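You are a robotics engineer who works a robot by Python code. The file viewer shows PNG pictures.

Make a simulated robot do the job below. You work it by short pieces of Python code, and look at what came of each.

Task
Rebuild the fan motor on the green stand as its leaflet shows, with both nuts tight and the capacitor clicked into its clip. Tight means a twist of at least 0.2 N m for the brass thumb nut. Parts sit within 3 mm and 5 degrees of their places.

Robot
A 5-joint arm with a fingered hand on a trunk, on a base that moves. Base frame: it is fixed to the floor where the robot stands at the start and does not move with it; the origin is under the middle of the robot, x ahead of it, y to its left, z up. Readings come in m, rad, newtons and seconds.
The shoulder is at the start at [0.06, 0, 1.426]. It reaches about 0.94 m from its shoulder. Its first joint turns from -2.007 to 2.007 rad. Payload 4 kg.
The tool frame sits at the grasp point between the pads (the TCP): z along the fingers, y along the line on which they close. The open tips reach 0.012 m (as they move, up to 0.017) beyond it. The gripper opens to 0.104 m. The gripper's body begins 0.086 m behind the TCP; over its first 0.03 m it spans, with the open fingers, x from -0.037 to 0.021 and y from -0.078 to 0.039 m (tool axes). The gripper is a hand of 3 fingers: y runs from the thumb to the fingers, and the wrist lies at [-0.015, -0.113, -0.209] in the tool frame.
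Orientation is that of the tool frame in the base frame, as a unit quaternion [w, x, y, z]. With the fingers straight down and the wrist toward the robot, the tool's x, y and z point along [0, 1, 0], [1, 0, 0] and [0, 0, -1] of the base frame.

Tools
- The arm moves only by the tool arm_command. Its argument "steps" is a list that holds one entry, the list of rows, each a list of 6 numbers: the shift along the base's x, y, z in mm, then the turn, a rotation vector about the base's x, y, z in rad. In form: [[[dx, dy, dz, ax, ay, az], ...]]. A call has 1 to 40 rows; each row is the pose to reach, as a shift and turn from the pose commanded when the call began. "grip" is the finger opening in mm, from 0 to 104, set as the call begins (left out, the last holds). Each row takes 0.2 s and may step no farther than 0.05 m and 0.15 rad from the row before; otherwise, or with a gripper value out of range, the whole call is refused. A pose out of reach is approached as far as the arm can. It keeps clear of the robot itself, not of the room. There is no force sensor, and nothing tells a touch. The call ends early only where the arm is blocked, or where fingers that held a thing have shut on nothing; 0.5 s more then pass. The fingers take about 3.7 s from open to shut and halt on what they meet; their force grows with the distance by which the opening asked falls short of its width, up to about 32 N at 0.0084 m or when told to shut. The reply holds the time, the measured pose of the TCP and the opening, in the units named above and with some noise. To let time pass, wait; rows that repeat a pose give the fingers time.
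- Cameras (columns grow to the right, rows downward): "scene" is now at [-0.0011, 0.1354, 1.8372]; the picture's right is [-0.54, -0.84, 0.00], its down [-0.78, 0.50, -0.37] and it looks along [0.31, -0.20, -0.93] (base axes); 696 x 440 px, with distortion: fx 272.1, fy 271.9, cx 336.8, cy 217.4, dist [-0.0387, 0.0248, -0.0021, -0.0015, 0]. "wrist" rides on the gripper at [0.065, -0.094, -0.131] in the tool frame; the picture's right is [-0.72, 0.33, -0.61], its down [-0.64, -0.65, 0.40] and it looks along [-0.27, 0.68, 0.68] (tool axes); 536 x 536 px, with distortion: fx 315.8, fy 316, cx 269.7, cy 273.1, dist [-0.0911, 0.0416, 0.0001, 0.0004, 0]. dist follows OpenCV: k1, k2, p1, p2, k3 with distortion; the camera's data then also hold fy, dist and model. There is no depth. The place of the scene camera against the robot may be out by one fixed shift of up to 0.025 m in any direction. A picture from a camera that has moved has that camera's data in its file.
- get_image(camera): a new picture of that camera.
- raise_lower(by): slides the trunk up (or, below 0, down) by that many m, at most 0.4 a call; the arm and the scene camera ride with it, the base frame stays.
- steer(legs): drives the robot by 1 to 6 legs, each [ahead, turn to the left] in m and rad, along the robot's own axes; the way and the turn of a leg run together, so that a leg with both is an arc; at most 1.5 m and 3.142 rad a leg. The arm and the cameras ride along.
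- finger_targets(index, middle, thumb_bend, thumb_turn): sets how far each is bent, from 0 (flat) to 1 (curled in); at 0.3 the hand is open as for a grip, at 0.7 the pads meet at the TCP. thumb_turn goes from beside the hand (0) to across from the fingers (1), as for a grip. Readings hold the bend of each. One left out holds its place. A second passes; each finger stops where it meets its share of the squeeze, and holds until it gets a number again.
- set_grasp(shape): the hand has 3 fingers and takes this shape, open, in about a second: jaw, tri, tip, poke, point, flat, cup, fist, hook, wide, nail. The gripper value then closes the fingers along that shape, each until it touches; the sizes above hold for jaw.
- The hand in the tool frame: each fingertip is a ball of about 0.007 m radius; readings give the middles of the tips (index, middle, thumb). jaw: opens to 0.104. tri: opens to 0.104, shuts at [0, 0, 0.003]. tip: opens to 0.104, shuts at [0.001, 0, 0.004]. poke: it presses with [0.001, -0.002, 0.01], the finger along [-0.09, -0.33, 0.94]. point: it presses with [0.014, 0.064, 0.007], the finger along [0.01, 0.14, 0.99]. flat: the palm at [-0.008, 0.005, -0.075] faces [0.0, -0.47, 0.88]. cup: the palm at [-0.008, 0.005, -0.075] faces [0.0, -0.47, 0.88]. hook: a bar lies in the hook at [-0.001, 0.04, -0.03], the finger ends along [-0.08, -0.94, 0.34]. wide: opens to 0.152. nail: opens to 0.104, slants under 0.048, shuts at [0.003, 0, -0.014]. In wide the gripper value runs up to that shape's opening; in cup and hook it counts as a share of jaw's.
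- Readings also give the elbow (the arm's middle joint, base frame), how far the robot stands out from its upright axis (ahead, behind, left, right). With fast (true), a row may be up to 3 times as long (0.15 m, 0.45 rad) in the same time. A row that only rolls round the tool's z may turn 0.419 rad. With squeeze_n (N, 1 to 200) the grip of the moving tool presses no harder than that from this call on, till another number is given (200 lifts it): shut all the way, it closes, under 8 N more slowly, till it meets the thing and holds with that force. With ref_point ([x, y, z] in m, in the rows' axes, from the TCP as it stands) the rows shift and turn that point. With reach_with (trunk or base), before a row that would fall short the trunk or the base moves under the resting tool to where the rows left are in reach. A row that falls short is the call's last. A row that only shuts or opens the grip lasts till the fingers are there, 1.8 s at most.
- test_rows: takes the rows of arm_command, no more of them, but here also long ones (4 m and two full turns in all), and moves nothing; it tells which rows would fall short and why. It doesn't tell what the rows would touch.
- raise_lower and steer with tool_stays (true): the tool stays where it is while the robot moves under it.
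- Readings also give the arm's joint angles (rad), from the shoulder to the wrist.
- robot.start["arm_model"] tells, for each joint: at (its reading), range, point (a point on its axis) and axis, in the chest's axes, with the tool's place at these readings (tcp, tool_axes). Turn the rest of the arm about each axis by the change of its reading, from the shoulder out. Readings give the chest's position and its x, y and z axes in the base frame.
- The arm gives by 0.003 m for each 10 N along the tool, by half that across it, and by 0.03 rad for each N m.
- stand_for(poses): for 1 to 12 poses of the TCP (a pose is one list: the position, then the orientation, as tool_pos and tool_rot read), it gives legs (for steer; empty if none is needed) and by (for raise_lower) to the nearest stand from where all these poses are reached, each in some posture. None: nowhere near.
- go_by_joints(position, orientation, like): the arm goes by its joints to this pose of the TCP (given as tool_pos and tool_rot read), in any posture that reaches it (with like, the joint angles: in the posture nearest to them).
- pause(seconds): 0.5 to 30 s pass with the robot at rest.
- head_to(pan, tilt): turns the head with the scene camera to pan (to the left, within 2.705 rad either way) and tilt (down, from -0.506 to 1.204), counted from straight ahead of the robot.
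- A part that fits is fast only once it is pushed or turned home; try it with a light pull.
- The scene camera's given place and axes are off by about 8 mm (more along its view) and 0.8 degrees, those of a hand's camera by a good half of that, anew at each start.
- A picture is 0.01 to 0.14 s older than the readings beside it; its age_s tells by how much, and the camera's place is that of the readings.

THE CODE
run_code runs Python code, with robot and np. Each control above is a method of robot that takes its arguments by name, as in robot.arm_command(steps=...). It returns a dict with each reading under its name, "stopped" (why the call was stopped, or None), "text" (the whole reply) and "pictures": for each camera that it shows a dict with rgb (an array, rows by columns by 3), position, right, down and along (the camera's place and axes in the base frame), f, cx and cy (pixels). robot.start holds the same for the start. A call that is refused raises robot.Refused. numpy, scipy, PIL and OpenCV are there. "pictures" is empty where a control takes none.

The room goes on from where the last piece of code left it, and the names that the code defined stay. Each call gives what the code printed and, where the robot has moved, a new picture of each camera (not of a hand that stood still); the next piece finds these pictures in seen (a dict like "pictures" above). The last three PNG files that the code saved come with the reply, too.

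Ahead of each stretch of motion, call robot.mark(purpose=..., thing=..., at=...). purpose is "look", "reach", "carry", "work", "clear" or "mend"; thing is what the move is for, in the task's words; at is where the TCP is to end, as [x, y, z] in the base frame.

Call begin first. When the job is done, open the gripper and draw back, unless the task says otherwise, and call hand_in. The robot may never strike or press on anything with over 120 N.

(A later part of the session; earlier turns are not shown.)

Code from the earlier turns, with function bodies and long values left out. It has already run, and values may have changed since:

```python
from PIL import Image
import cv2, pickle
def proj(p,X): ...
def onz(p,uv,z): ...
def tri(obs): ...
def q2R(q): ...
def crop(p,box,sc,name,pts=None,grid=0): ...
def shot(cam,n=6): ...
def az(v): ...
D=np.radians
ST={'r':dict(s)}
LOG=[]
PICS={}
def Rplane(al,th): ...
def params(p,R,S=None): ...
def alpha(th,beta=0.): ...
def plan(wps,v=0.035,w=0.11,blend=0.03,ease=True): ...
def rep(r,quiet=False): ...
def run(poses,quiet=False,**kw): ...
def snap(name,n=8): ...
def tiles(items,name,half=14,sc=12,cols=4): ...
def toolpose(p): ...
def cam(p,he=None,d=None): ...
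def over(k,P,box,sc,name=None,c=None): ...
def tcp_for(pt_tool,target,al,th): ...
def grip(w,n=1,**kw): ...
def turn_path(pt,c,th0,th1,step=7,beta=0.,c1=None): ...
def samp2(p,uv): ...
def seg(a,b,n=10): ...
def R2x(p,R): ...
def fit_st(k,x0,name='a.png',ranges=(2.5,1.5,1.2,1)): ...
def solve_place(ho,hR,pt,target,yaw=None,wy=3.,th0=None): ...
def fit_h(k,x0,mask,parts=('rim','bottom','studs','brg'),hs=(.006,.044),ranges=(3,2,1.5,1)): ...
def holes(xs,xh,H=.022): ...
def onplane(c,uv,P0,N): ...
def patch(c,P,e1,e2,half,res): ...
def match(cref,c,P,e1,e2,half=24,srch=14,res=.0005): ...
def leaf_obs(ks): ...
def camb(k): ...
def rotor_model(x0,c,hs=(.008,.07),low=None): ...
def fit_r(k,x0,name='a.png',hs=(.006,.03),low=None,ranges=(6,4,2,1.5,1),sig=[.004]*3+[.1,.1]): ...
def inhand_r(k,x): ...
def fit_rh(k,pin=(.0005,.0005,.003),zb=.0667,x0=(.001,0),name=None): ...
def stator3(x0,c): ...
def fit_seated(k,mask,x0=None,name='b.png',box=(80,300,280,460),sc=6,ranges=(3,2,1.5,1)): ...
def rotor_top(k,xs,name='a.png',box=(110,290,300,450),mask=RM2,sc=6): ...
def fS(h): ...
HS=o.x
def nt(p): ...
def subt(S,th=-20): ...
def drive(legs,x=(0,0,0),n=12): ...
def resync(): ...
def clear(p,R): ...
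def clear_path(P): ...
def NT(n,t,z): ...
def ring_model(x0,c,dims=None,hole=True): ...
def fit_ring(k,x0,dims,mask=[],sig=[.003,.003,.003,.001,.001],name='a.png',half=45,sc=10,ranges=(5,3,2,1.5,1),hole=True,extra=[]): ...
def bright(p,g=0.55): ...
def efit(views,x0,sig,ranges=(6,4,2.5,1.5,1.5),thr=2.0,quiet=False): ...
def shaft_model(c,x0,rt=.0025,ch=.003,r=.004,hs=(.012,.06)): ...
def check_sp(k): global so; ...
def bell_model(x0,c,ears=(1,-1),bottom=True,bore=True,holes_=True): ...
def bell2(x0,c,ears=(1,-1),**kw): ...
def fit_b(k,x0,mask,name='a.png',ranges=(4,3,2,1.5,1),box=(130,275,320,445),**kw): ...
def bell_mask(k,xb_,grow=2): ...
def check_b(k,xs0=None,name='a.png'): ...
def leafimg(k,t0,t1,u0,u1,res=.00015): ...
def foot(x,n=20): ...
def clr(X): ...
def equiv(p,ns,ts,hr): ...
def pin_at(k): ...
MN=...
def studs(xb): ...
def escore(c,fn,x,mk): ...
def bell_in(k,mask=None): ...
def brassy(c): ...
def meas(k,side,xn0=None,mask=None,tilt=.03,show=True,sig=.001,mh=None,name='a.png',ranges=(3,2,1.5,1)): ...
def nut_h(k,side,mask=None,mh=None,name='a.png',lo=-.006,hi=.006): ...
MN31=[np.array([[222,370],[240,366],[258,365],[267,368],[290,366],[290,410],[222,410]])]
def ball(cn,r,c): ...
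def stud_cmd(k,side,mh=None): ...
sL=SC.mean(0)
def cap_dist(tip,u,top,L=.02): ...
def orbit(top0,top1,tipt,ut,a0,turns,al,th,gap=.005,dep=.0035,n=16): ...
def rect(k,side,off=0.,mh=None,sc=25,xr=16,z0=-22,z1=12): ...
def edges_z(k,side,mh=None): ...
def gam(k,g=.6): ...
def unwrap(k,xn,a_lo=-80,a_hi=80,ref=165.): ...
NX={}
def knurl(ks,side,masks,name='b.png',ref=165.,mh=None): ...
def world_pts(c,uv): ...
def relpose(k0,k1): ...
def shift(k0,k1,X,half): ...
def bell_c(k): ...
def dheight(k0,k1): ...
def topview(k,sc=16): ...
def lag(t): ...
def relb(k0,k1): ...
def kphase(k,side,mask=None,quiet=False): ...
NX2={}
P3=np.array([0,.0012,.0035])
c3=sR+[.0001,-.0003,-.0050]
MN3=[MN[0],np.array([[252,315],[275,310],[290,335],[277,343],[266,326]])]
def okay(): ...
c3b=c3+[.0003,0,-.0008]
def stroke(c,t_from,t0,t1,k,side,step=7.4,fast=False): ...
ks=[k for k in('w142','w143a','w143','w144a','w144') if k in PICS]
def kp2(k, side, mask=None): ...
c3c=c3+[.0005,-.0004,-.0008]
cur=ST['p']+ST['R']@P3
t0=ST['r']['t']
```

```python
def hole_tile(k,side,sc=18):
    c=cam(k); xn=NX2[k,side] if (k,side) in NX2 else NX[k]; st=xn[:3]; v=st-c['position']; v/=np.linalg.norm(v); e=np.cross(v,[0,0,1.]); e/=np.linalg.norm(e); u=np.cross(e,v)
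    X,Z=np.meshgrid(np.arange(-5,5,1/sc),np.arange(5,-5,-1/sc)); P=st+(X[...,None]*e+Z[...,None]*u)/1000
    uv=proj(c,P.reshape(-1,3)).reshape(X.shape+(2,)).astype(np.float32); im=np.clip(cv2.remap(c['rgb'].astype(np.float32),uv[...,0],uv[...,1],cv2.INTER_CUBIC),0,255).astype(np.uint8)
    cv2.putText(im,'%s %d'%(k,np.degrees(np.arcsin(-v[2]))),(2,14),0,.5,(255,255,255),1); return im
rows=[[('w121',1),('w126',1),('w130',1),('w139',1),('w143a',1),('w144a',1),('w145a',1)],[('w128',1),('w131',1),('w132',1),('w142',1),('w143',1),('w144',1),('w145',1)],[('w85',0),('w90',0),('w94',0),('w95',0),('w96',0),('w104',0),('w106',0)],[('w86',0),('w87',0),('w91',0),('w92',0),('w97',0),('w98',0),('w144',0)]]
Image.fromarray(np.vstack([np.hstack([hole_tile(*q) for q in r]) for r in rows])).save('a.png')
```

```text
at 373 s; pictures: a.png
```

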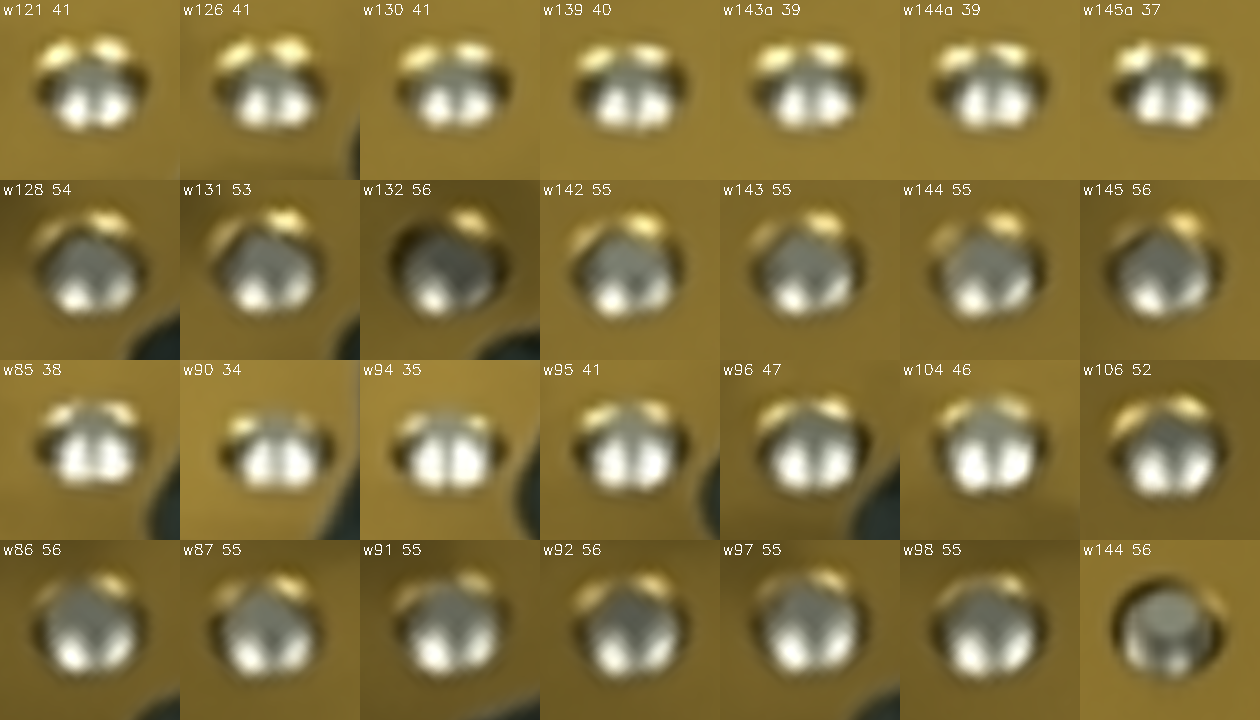

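```python
cur=ST['p']+ST['R']@P3
run(turn_path(P3,cur,32,-18,step=12.5,c1=c3c),quiet=True,fast=True); snap('w146a',5); t0=ST['r']['t']
grip(0,quiet=True); t0=ST['r']['t']; lag(-18)
run(turn_path(P3,c3c,-18,18,step=18),quiet=True,fast=True); print('took',ST['r']['t']-t0); snap('w146b',3); lag(18)
if okay():
    grip(27,quiet=True); snap('w146',6); kphase('w146',1,MN31); print(kp2('w146a',1,MN31),kp2('w146',1)); relpose('w146','w146b')
    knurl(['w145','w146a','w146b','w146'],1,[MN31,MN31,MN3,MN31],ref=140.)
print([(k,kp2(k,1,MN)) for k in('w112','w113')],[(k,kp2(k,1,MN31)) for k in('w115','w116')])
```

```text
th -18 roll lag 0.0002 pos err [0.3 0.3 0. ] tips [[0.0104, 0.0154, 0.004], [-0.0124, 0.0141, 0.0027], [-0.0013, -0.0142, 0.0022]] None
took 0.9000000000000341
  th 18 roll lag -0.0022 pos err [1.4 1.4 0.3] tips [[0.0079, 0.0149, 0.0042], [-0.0089, 0.0165, 0.0045], [-0.0055, -0.0137, 0.0024]] None
w146 side 1 phase 3.6 amp 0.088 res 0.176 n 156 | hand az -24.1 h -1.5
(np.float64(2.7), np.float64(20.6)) (np.float64(1.0), np.float64(21.6))
w146 w146b n 214 res 0.04 dp mm [1.55 1.85 0.31] dr deg [-0.215  0.046  0.506] | by readings [1.07 1.78 0.99] [0.063 0.023 0.02 ]
w146a bell [ 0.5393 -0.1021  0.8959] 45 | nut top - stud top mm [ 0.4  0.5 -1.6] tilt [ 1.1 -2.2] in tool [-0.7  1.  -0.1] | pinch - stud top [-1.1  0.6 -5.1]
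w146b bell [ 0.5415 -0.1005  0.897 ] 42 | nut top - stud top mm [ 0.5  0.4 -2.3] tilt [ 1.1 -0.6] in tool [-1.5  0.4  0. ] | pinch - stud top [ 0.6  3.  -5.2]
w146 bell [ 0.5416 -0.1005  0.8962] 41 | nut top - stud top mm [ 0.4  0.5 -1.5] tilt [ 0.5 -1.7] in tool [ 0.9  1.  -0.5] | pinch - stud top [-1.   1.3 -5.4]
[('w112', (np.float64(3.3), np.float64(12.5))), ('w113', (np.float64(0.0), np.float64(2.4)))] [('w115', (np.float64(10.3), np.float64(6.4))), ('w116', (np.float64(11.5), np.float64(22.4)))]
at 379 s; pictures: scene, wrist, b.png
```

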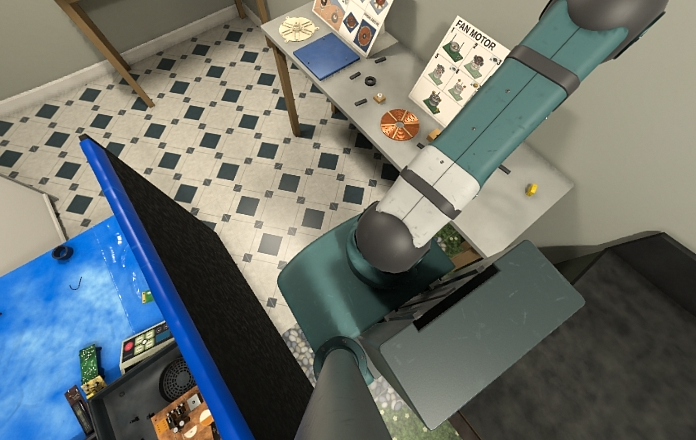

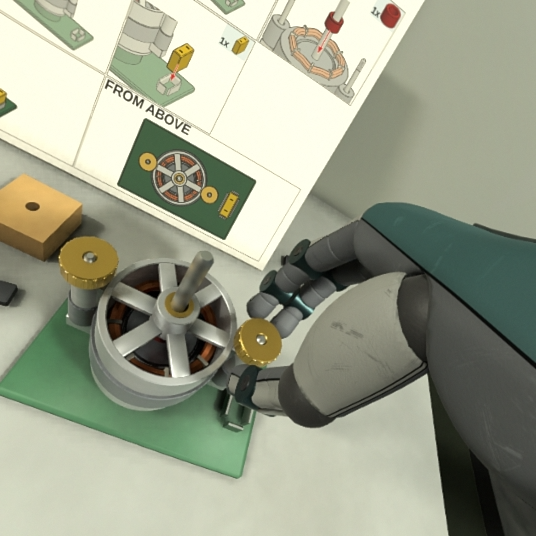

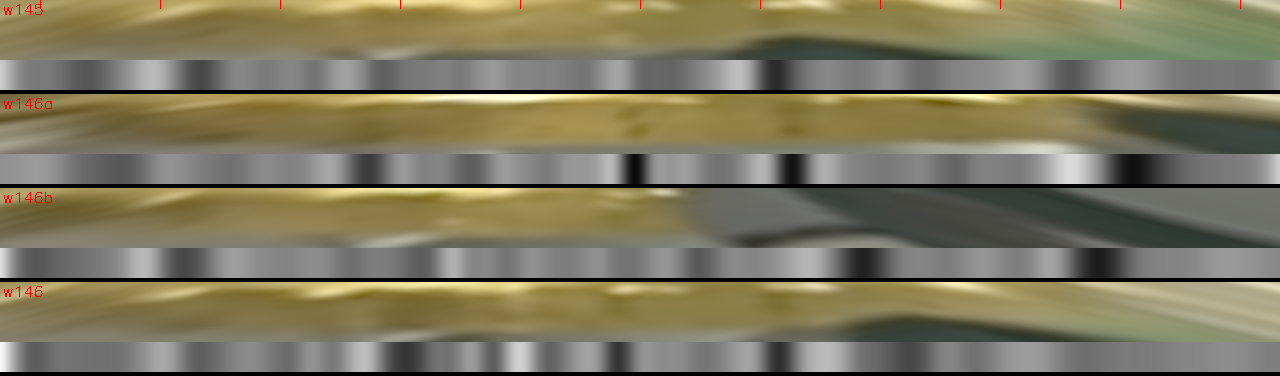

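```python
c3L=sL+[.0005,0,-.0062]; t0_=-30
pL=tcp_for(P3,c3L,alpha(D(t0_)),D(t0_))
P=plan([(ST['p']+[0,0,.072],None,None),(pL+[0,0,.072],alpha(D(t0_)),D(t0_)),(pL,)],v=0.025,blend=.018)
print([np.round(p[0],3).tolist() for p in P]); clear_path(P)
SH=np.array([[.5405,-.1003,z] for z in np.arange(.90,.9521,.004)])
def shaft_clear(P,pts=np.array([[.009,.024,.004],[-.009,.024,.004],[0,-.025,.003],[0,-.035,-.016],[.011,.03,-.012],[-.012,.03,-.012],[0,-.038,-.035]])):
    return [round(float(np.linalg.norm((p+pts@R.T)[:,None]-SH[None],axis=2).min()-.014),3) for p,R in P]
print(shaft_clear(P))
```

```text
[[0.527, -0.146, 0.914], [0.527, -0.146, 0.922], [0.527, -0.146, 0.937], [0.527, -0.146, 0.957], [0.527, -0.144, 0.977], [0.529, -0.135, 0.982], [0.532, -0.123, 0.982], [0.536, -0.112, 0.982], [0.539, -0.1, 0.982], [0.542, -0.089, 0.982], [0.545, -0.078, 0.982], [0.548, -0.066, 0.982], [0.55, -0.057, 0.976], [0.551, -0.055, 0.956], [0.551, -0.055, 0.936], [0.551, -0.055, 0.921], [0.551, -0.055, 0.913], [0.551, -0.055, 0.91]]
{'wall': np.float64(0.296), 'table': np.float64(0.098), 'coil': np.float64(0.563), 'fan': np.float64(0.15)}
[0.034, 0.034, 0.034, 0.034, 0.037, 0.032, 0.024, 0.02, 0.022, 0.022, 0.022, 0.025, 0.025, 0.021, 0.021, 0.021, 0.021, 0.021]
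at 379 s; pictures: none, as the robot has not moved
```

```python
P=plan([(ST['p']+[0,0,.072],alpha(D(10)),D(10)),(pL+[0,0,.072],alpha(D(-22)),D(-22)),(pL,alpha(D(t0_)),D(t0_))],v=0.028,blend=.018); print(min(shaft_clear(P)))
robot.mark(purpose='reach',thing='brass thumb nut',at=[float(v) for v in pL])
run(P,grip=31); snap('w147',6); SIDE=0
xb,xn,st=nut_h('w147',0,mask=MN31); print(kp2('w147',0,MN31)); a_,R_=toolpose(PICS['w147']); print('grip centre - stud',((a_+R_@P3-st)*1000).round(1))
```

```text
0.02
t 382.3 stop None pos [0.5498, -0.0571, 0.9101] err mm [-0.8 -1.9  0.3] rot err deg [-0.18  0.19  0.15] w 0.031 bend [0.58, 0.58, 0.58, 1.0] q [1.143, 0.838, 0.0, 2.112, 0.0, -0.522, -0.527] chest [0.0246, -0.1441, 1.2554]
   joints allow a turn about the tool's z of [0.0, 0.0]
w147 bell [ 0.5407 -0.103   0.8967] 45 | nut top - stud top mm [ 0.1  0.4 -1.4] tilt [-0.1 -2.8] in tool [-1.   2.2 -1.1] | pinch - stud top [-2.2 -1.1 -6. ]
(np.float64(3.8), np.float64(9.0))
grip centre - stud [-0.6 -0.6 -6.1]
at 382 s; pictures: scene, wrist, a.png
```

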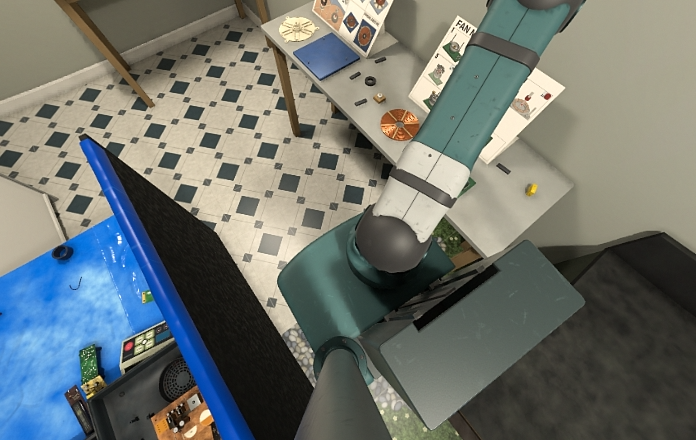

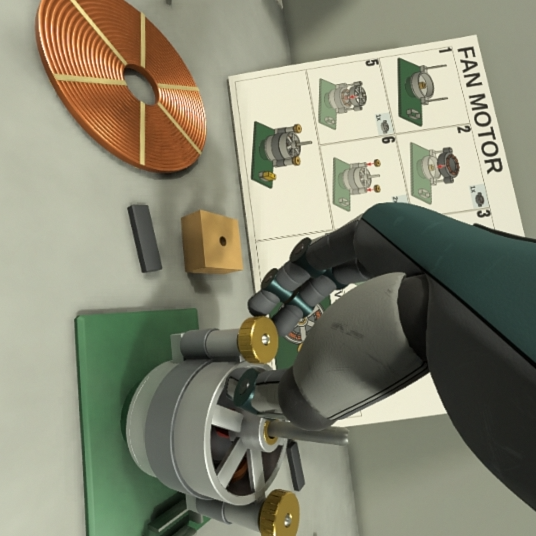

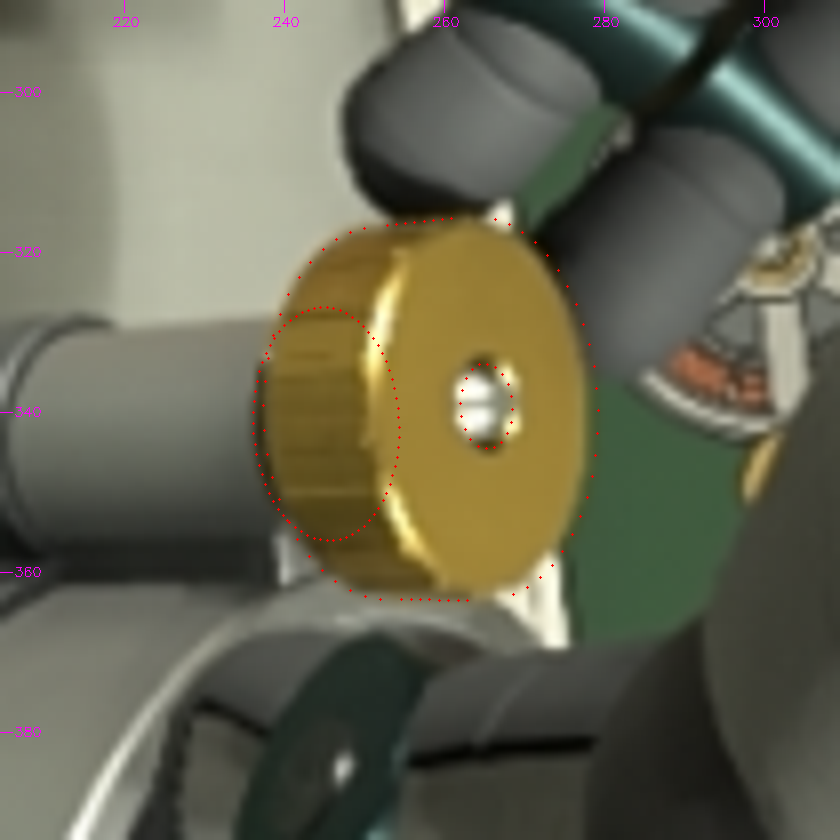

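```python
c3L2=c3L+[.0003,.0002,0]
robot.mark(purpose='work',thing='brass thumb nut',at=[float(v) for v in pL])
run([(ST['p'],ST['R'])]+turn_path(P3,c3L,-30,8,step=9.5,c1=c3L2),quiet=True,grip=0,fast=True); snap('w148b',4); lag(8)
if okay():
    grip(27,quiet=True); snap('w148',6); kphase('w148',0,MN31); print(kp2('w148',0),az(PICS['w147']['cR'][:,1])); relpose('w148','w148b')
    knurl(['w106','w147','w148b','w148'],0,[MN31,MN31,MN3,MN31],ref=155.)
```

```text
th 8 roll lag -0.0036 pos err [-1.8  1.3 -0.6] tips [[0.0108, 0.0149, 0.0038], [-0.0073, 0.0179, 0.0031], [-0.007, -0.0112, 0.0008]] None
w148 side 0 phase 5.3 amp 0.082 res 0.201 n 155 | hand az -4.9 h -1.5
(np.float64(4.2), np.float64(24.9)) 27.784427310791212
w148 w148b n 324 res 0.064 dp mm [-0.17  1.18 -0.46] dr deg [0.032 0.042 0.159] | by readings [-0.79  2.99 -1.78] [0.099 0.051 0.032]
w147 bell [ 0.5407 -0.103   0.8967] 45 | nut top - stud top mm [ 0.1  0.4 -1.4] tilt [-0.1 -2.8] in tool [-1.   2.2 -1.1] | pinch - stud top [-2.2 -1.1 -6. ]
w148b bell [ 0.5402 -0.1001  0.8962] 42 | nut top - stud top mm [ 0.1  0.2 -2.1] tilt [ 0.8 -0.2] in tool [-1.   1.6 -1.5] | pinch - stud top [-1.9  2.  -6.7]
w148 bell [ 0.5408 -0.1019  0.8976] 39 | nut top - stud top mm [ 0.2  0.5 -1.5] tilt [ 0.4 -1.3] in tool [ 0.6  1.3 -1.5] | pinch - stud top [-1.7  0.8 -6.3]
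at 386 s; pictures: scene, wrist, b.png
```

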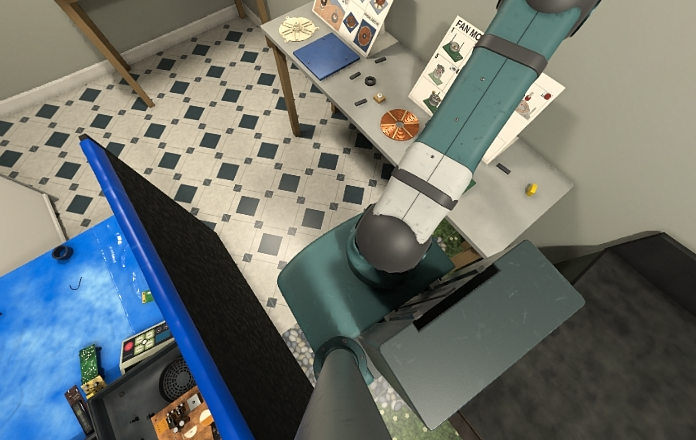

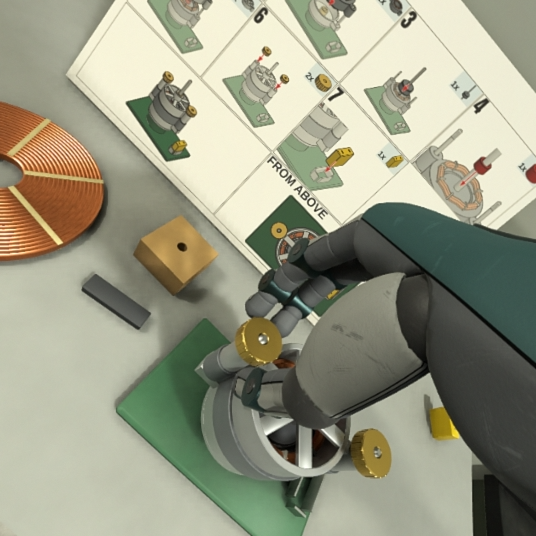

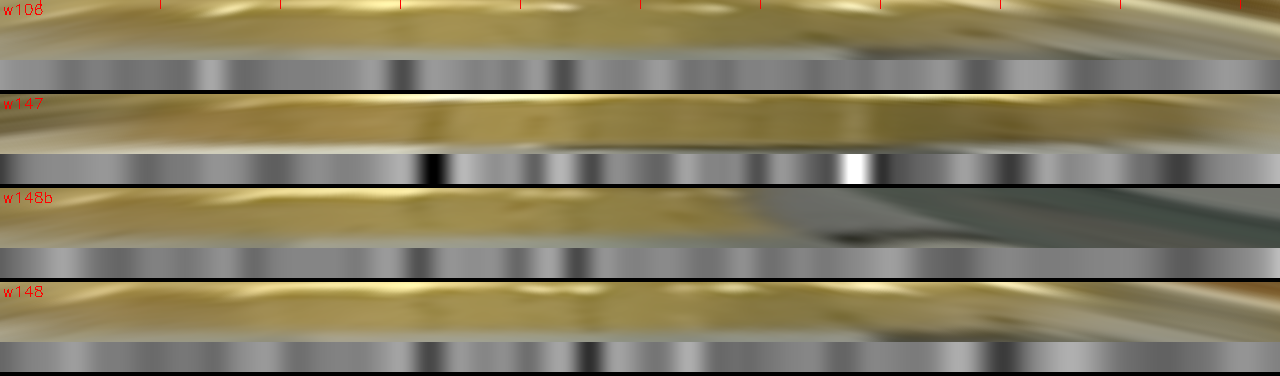

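```python
print(ST['r']['fingertips'],ST['r']['bend'])
r=robot.finger_targets(thumb_turn=0.9); rep(r); print(r['fingertips']); snap('w149',4)
crop(gam('w149',.7),(200,270,320,430),6,'a.png',grid=20);
```

```text
[[0.0094, 0.021, 0.004], [-0.0081, 0.0194, 0.0032], [-0.0021, -0.0213, 0.0031]] [0.59, 0.6, 0.6, 1.0]
t 386.9 stop None pos [0.5505, -0.0556, 0.9101] err mm [-0.8  0.   0.1] rot err deg [-0.2   0.28  0.42] w 0.0291 bend [0.59, 0.6, 0.6, 0.94] q [1.189, 0.834, 0.0, 2.086, 0.0, -0.426, 0.134] chest [0.0246, -0.1442, 1.2554]
[[0.0094, 0.021, 0.004], [-0.0081, 0.0194, 0.0032], [0.0134, -0.0231, 0.0028]]
at 387 s; pictures: scene, wrist, a.png
```

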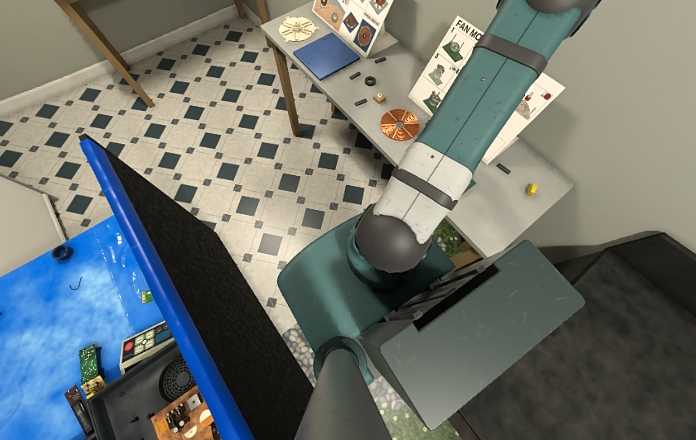

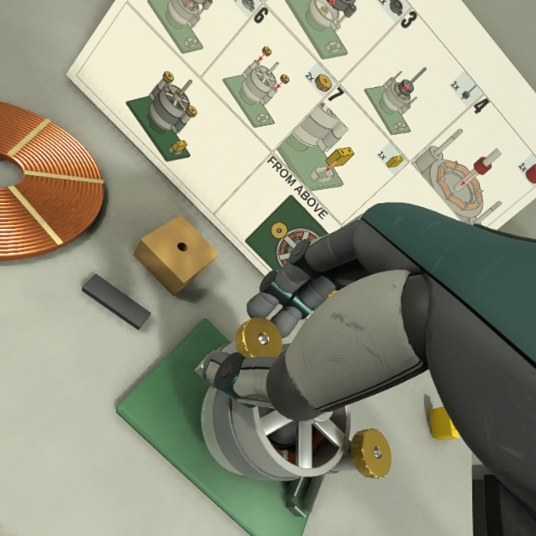

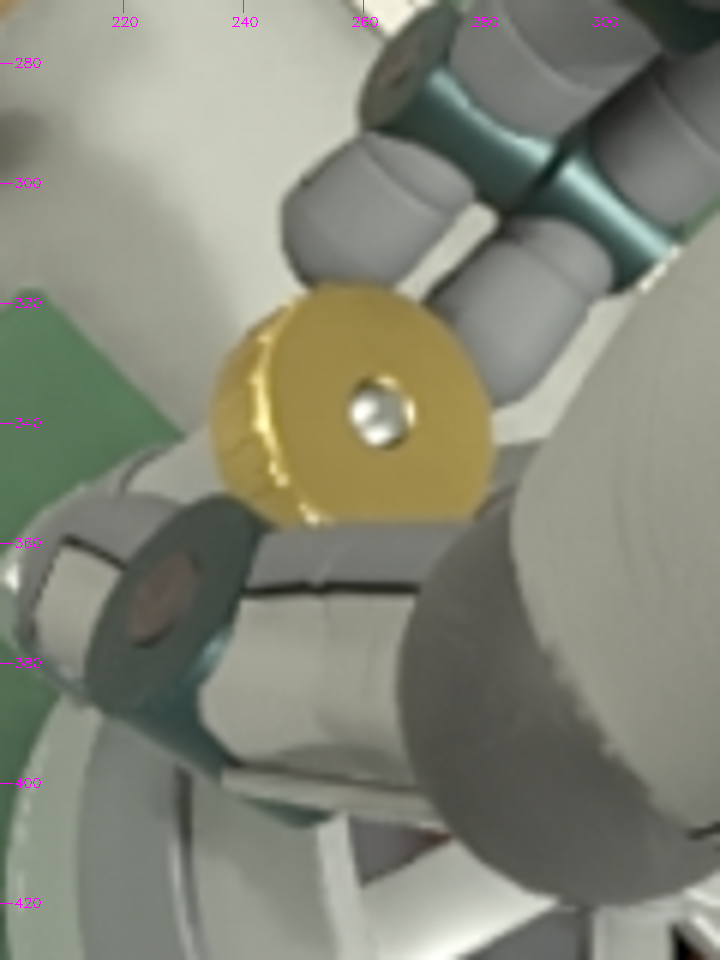

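```python
import inspect
snap('w150'); print('before',kp2('w150',0,MN31))
robot.mark(purpose='work',thing='left brass thumb nut',at=[float(x) for x in ST['p']])
r=robot.finger_targets(thumb_turn=0.965); rep(r); print(r['fingertips'])
r=robot.finger_targets(index=0.72,middle=0.72,thumb_bend=0.72); rep(r); print(r['fingertips'])
snap('w151',3); gam('w151',.7) if False else None
```

```text
before (np.float64(5.6), np.float64(11.8))
t 387.8 stop None pos [0.5505, -0.0556, 0.9101] err mm [-0.8  0.   0.1] rot err deg [-0.2   0.28  0.42] w 0.0278 bend [0.59, 0.6, 0.6, 0.99] q [1.189, 0.834, 0.0, 2.086, 0.0, -0.426, 0.134] chest [0.0246, -0.1442, 1.2554]
[[0.0094, 0.021, 0.004], [-0.0081, 0.0194, 0.0032], [0.0046, -0.0217, 0.0031]]
t 388.9 stop None pos [0.5507, -0.053, 0.9105] err mm [-0.6  2.6  0.5] rot err deg [-0.38 -0.04  0.49] w 0.0136 bend [0.61, 0.63, 0.7, 0.99] q [1.187, 0.833, 0.0, 2.086, 0.0, -0.428, 0.133] chest [0.0247, -0.1436, 1.2554]
[[0.0076, 0.0162, 0.0047], [-0.0139, 0.014, 0.0065], [0.0051, -0.0116, 0.0049]]
at 389 s; pictures: scene, wrist
```

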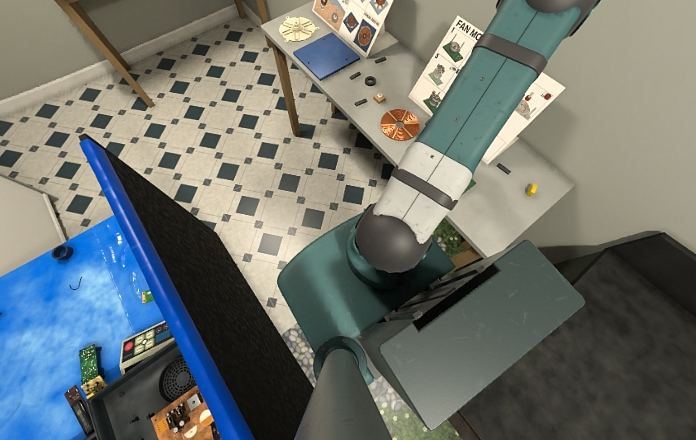

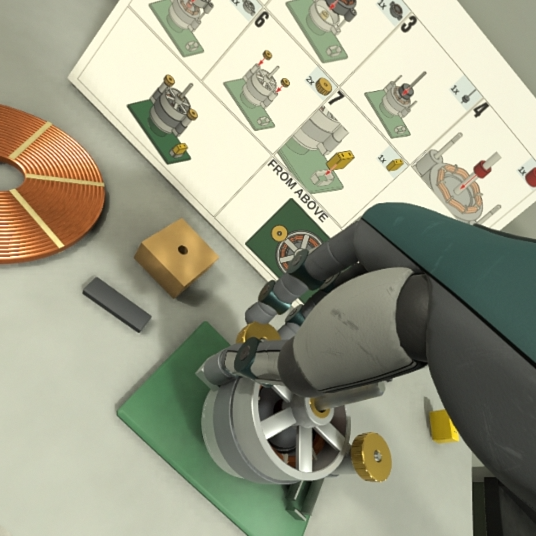

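```python
P=turn_path(P3,c3L2,8,20,step=4)
robot.mark(purpose='work',thing='left brass thumb nut',at=[float(x) for x in P[-1][0]])
r=run(P); print(r['fingertips'])
snap('w152',3)
def tipsW(r):
    return np.array(r['tool_pos'])+np.array(r['fingertips'])@q2R(r['tool_rot']).T
for rr in (LOG[-2][2],LOG[-1][2]):
    T=tipsW(rr); print(np.round((T-c3L2)*1000,1),[round(az(x-c3L2),1) for x in T])
```

```text
t 390.0 stop None pos [0.5538, -0.0555, 0.9102] err mm [2.6 0.4 0.3] rot err deg [-0.38 -0.41  0.49] w 0.0153 bend [0.63, 0.66, 0.67, 0.99] q [1.201, 0.843, 0.0, 2.107, 0.0, -0.49, 0.339] chest [0.0252, -0.1437, 1.2554]
   joints allow a turn about the tool's z of [0.0, 0.0]
[[0.0075, 0.0155, 0.0044], [-0.0135, 0.0113, 0.0046], [0.0052, -0.0155, 0.0039]]
[[ 14.9   9.1  -0.1]
 [ 11.1 -12.   -3.6]
 [-13.    8.8  -0.5]] [np.float64(31.4), np.float64(-47.2), np.float64(145.9)]
[[ 18.4   4.    1.1]
 [  9.1 -14.8  -3.5]
 [-12.2   9.6   0.8]] [np.float64(12.3), np.float64(-58.2), np.float64(141.9)]
at 390 s; pictures: scene, wrist
```

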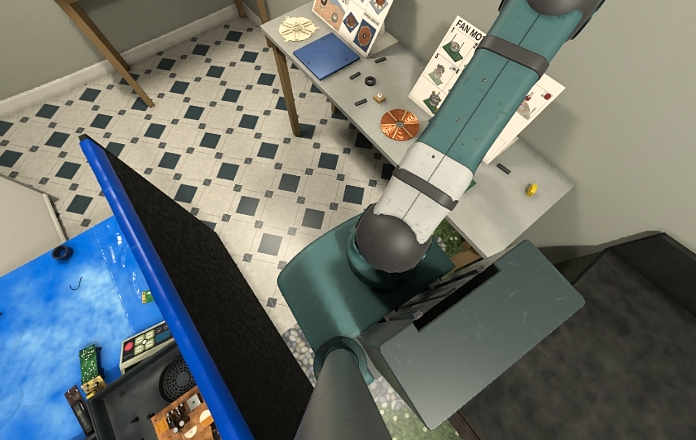

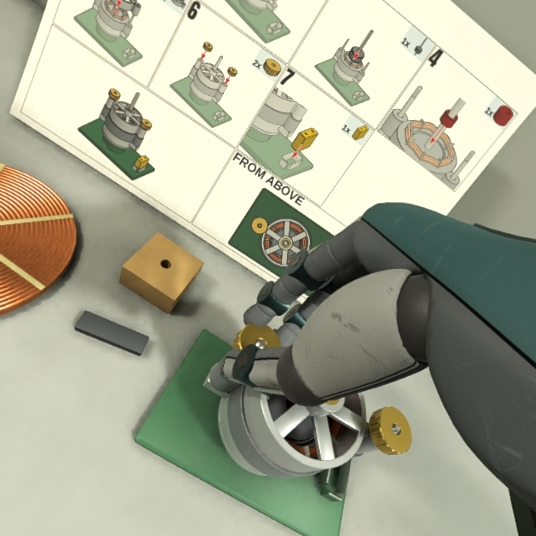

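```python
robot.mark(purpose='clear',thing='left brass thumb nut',at=[float(x) for x in ST['p']])
r=robot.finger_targets(index=0.58,middle=0.58,thumb_bend=0.58); rep(r); print(r['fingertips'])
snap('w153'); print('after',kp2('w153',0,MN31))
for k in ['w146','w147','w148','w149','w150','w153']:
    try: print(k,kp2(k,0,MN31), np.degrees(params(PICS[k]['cp'],PICS[k]['cR'])).round(1), PICS[k]['cp'])
    except Exception as e: print(k,e)
```

```text
t 391.1 stop None pos [0.5514, -0.0562, 0.9092] err mm [ 0.2 -0.3 -0.7] rot err deg [-0.08 -0.    0.22] w 0.0351 bend [0.57, 0.56, 0.55, 0.98] q [1.203, 0.846, 0.0, 2.11, 0.0, -0.489, 0.344] chest [0.0244, -0.1441, 1.2554]
[[0.0056, 0.024, 0.0048], [-0.0107, 0.0249, 0.0045], [0.0046, -0.0262, 0.0027]]
after (np.float64(3.8), np.float64(24.0))
w146 (np.float64(4.8), np.float64(13.0)) [38.4 18.  -0. ] [ 0.5265 -0.1457  0.9106]
w147 (np.float64(3.8), np.float64(9.0)) [ 41. -30.  -0.] [ 0.5506 -0.0552  0.9098]
w148 (np.float64(4.2), np.float64(24.9)) [37.3  8.  -0. ] [ 0.5513 -0.0556  0.91  ]
w149 (np.float64(5.2), np.float64(11.9)) [37.3  8.  -0. ] [ 0.5513 -0.0556  0.91  ]
w150 (np.float64(5.6), np.float64(11.8)) [37.3  8.  -0. ] [ 0.5513 -0.0556  0.91  ]
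w153 (np.float64(3.8), np.float64(24.0)) [38.7 20.  -0. ] [ 0.5512 -0.0559  0.9099]
at 392 s; pictures: scene, wrist
```

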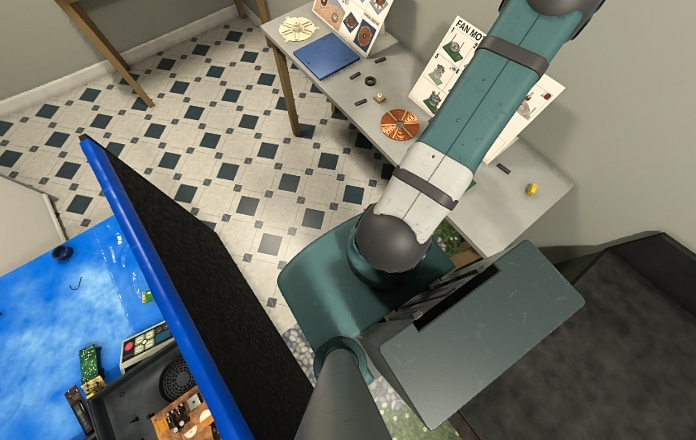

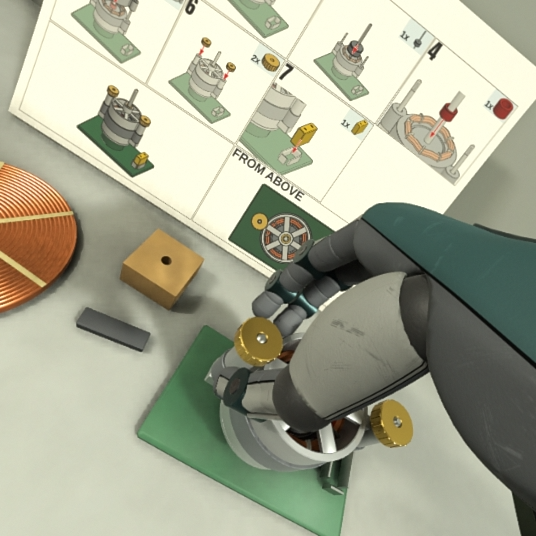

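```python
snap('w153b',16)
tiles([('w153b',(259,340)),('w153b',(391,424))],'a.png',half=36,sc=8,cols=2)
c0=np.array([.651,-.374,.816])
for k in PICS:
    if not k.startswith('w'): continue
    try:
        c=cam(k); uv=proj(c,c0[None])[0]
        if 5<uv[0]<531 and 5<uv[1]<531 and (c0-c['position'])@c['along']>0: print(k,uv.round(),np.round(c['position'],3),end=' | ')
    except Exception as e: pass
print(); print([k for k in PICS if not k.startswith('w')])
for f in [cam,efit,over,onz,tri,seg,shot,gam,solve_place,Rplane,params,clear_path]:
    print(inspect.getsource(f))
```

```text
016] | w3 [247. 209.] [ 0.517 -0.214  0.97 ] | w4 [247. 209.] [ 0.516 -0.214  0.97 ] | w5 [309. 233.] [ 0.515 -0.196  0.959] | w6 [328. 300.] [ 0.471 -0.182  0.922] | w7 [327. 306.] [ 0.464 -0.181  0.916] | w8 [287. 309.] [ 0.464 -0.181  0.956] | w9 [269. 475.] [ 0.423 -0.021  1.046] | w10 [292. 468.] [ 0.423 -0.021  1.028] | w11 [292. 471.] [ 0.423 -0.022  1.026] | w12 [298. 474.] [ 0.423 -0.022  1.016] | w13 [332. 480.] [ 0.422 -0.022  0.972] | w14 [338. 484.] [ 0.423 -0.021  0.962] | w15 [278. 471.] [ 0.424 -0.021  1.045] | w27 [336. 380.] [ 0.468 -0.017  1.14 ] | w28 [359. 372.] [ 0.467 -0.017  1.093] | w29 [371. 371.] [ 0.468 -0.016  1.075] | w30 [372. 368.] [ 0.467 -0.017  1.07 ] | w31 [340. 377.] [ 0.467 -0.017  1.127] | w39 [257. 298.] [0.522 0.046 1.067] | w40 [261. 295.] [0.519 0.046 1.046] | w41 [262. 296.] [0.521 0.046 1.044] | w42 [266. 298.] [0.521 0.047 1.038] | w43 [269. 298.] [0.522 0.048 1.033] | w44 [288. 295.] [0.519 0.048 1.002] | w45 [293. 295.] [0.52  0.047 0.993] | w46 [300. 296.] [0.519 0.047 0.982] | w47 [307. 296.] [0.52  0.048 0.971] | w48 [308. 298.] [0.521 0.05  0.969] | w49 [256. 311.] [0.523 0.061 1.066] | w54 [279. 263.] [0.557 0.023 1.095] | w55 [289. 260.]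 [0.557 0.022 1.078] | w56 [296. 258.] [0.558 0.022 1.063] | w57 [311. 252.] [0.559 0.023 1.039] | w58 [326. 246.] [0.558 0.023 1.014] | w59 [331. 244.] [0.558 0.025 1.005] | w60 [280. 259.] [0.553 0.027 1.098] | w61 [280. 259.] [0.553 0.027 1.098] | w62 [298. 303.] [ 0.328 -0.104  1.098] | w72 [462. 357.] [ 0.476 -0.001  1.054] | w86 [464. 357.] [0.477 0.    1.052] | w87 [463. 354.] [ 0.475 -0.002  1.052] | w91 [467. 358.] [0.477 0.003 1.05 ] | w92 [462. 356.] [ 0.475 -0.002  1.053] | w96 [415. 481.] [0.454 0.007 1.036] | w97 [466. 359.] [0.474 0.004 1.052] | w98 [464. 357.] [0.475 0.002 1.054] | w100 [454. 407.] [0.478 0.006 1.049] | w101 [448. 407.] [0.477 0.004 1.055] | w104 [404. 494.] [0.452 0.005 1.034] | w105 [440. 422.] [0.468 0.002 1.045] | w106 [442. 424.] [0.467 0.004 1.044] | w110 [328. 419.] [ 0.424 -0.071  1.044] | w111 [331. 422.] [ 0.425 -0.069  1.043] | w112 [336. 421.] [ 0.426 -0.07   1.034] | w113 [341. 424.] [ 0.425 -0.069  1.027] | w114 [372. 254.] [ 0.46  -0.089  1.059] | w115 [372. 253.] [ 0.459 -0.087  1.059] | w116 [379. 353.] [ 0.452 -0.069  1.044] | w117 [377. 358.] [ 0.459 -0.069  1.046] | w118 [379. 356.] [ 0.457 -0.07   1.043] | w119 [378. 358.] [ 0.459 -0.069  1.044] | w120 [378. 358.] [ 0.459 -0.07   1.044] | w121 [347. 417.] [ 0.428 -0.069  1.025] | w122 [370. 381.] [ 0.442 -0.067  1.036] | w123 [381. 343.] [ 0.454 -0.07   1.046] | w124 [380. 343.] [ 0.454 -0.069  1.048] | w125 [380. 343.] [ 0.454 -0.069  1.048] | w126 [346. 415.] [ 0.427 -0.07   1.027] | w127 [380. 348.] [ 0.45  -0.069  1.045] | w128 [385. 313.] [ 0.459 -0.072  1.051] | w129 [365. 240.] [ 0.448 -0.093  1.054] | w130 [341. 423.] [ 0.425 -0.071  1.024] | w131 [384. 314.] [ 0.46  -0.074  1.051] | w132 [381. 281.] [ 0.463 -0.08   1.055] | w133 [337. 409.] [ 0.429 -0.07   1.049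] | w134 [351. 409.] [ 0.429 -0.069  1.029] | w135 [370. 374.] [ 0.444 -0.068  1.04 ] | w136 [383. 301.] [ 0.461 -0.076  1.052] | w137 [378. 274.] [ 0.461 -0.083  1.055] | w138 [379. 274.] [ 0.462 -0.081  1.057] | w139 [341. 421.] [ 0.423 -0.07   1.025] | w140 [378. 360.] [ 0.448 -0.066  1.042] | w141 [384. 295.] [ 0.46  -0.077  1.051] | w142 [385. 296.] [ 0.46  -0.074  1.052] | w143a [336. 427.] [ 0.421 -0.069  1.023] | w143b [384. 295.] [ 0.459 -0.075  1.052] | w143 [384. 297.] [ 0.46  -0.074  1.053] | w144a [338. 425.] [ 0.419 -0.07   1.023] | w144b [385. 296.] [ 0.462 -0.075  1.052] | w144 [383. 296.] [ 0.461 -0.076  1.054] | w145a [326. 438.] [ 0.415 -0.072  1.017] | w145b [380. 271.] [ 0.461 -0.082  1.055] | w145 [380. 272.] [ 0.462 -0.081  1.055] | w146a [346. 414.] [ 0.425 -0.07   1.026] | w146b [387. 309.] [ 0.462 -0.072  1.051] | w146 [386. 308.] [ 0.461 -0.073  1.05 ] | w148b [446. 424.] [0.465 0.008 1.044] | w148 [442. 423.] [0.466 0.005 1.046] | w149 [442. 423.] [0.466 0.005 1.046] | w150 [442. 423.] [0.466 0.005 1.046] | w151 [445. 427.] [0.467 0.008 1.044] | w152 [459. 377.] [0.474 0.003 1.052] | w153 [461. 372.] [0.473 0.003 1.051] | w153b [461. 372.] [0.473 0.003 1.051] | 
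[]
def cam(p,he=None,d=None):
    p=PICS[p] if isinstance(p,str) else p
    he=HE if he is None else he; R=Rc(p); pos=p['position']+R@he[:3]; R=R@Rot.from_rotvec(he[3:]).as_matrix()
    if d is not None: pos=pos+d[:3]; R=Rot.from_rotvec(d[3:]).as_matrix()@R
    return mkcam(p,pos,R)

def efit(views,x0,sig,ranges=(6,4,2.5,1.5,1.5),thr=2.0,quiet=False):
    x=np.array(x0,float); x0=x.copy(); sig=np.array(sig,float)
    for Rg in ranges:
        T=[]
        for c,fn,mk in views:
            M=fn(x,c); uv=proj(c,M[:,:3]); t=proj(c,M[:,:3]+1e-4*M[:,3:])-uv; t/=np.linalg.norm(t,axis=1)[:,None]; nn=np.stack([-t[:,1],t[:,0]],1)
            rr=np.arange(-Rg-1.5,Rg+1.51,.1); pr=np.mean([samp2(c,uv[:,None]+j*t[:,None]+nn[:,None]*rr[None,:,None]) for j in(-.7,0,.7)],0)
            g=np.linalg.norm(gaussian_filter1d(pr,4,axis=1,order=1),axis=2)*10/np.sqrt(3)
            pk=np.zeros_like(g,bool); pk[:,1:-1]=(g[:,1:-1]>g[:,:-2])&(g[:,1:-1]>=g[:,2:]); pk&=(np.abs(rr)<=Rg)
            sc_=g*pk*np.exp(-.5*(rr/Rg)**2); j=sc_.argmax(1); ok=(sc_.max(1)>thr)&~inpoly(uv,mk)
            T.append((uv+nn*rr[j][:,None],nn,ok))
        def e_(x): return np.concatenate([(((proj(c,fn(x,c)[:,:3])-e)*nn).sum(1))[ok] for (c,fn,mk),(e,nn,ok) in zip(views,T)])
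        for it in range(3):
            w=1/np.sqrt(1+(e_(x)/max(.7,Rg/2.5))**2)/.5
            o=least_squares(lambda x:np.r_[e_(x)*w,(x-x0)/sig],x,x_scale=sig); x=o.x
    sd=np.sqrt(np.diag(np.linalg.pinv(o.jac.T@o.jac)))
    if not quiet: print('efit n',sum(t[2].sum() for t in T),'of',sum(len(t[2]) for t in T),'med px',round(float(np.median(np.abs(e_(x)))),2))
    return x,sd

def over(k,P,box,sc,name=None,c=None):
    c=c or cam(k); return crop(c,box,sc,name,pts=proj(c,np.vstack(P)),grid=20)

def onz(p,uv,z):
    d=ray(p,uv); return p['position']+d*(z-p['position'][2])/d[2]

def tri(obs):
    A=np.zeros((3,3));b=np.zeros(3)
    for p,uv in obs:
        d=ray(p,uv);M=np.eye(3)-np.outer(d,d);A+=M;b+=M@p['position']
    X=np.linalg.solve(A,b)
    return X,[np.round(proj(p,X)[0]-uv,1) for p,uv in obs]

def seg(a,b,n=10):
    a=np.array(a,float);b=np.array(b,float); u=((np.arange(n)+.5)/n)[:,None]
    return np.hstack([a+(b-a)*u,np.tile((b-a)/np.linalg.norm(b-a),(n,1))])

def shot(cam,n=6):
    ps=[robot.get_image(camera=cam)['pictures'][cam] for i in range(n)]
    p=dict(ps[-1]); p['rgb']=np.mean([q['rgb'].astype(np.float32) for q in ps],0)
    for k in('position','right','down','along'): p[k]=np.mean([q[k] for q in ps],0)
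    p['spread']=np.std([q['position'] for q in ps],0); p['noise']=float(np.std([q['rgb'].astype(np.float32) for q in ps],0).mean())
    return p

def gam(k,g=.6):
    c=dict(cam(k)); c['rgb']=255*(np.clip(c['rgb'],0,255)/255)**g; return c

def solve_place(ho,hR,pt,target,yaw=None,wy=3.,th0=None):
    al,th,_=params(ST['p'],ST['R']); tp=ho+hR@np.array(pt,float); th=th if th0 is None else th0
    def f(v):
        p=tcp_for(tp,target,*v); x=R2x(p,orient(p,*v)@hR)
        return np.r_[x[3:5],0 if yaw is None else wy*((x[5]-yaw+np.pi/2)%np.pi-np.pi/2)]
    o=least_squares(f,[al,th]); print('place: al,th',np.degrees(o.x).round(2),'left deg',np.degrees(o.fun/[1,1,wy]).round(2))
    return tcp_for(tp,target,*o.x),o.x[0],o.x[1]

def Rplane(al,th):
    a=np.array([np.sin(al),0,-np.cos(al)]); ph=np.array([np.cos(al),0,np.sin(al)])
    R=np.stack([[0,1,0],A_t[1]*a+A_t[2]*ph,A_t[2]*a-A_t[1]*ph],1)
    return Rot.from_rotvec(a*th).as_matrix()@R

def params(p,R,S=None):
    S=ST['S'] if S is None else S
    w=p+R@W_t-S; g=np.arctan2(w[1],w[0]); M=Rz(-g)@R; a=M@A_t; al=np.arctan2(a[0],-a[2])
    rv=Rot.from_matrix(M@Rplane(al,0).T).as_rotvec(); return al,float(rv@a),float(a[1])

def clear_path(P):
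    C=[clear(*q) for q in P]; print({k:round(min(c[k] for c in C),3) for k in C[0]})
at 392 s; pictures: a.png
```

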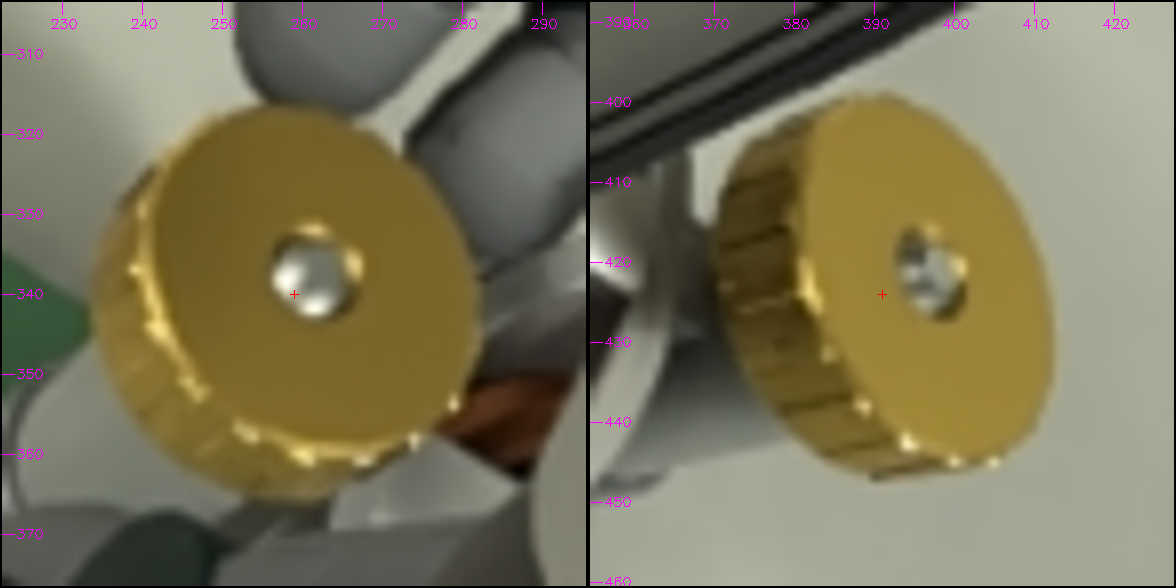

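```python
ks=['w3','w6','w7','w9','w13','w14','w27','w96','w104','w110','w113','w139','w145a','w148','w150','w62']
tiles([(k,proj(cam(k),c0[None])[0]) for k in ks],'a.png',half=28,sc=5,cols=4)
Sn=shot('scene',16); cs=cam(Sn,HS); uv=proj(cs,c0[None])[0]; print(uv)
crop(Sn,(uv[0]-50,uv[1]-40,uv[0]+50,uv[1]+40),10,'b.png',grid=10);
```

```text
[526.6494 189.9863]
at 392 s; pictures: a.png, b.png
```

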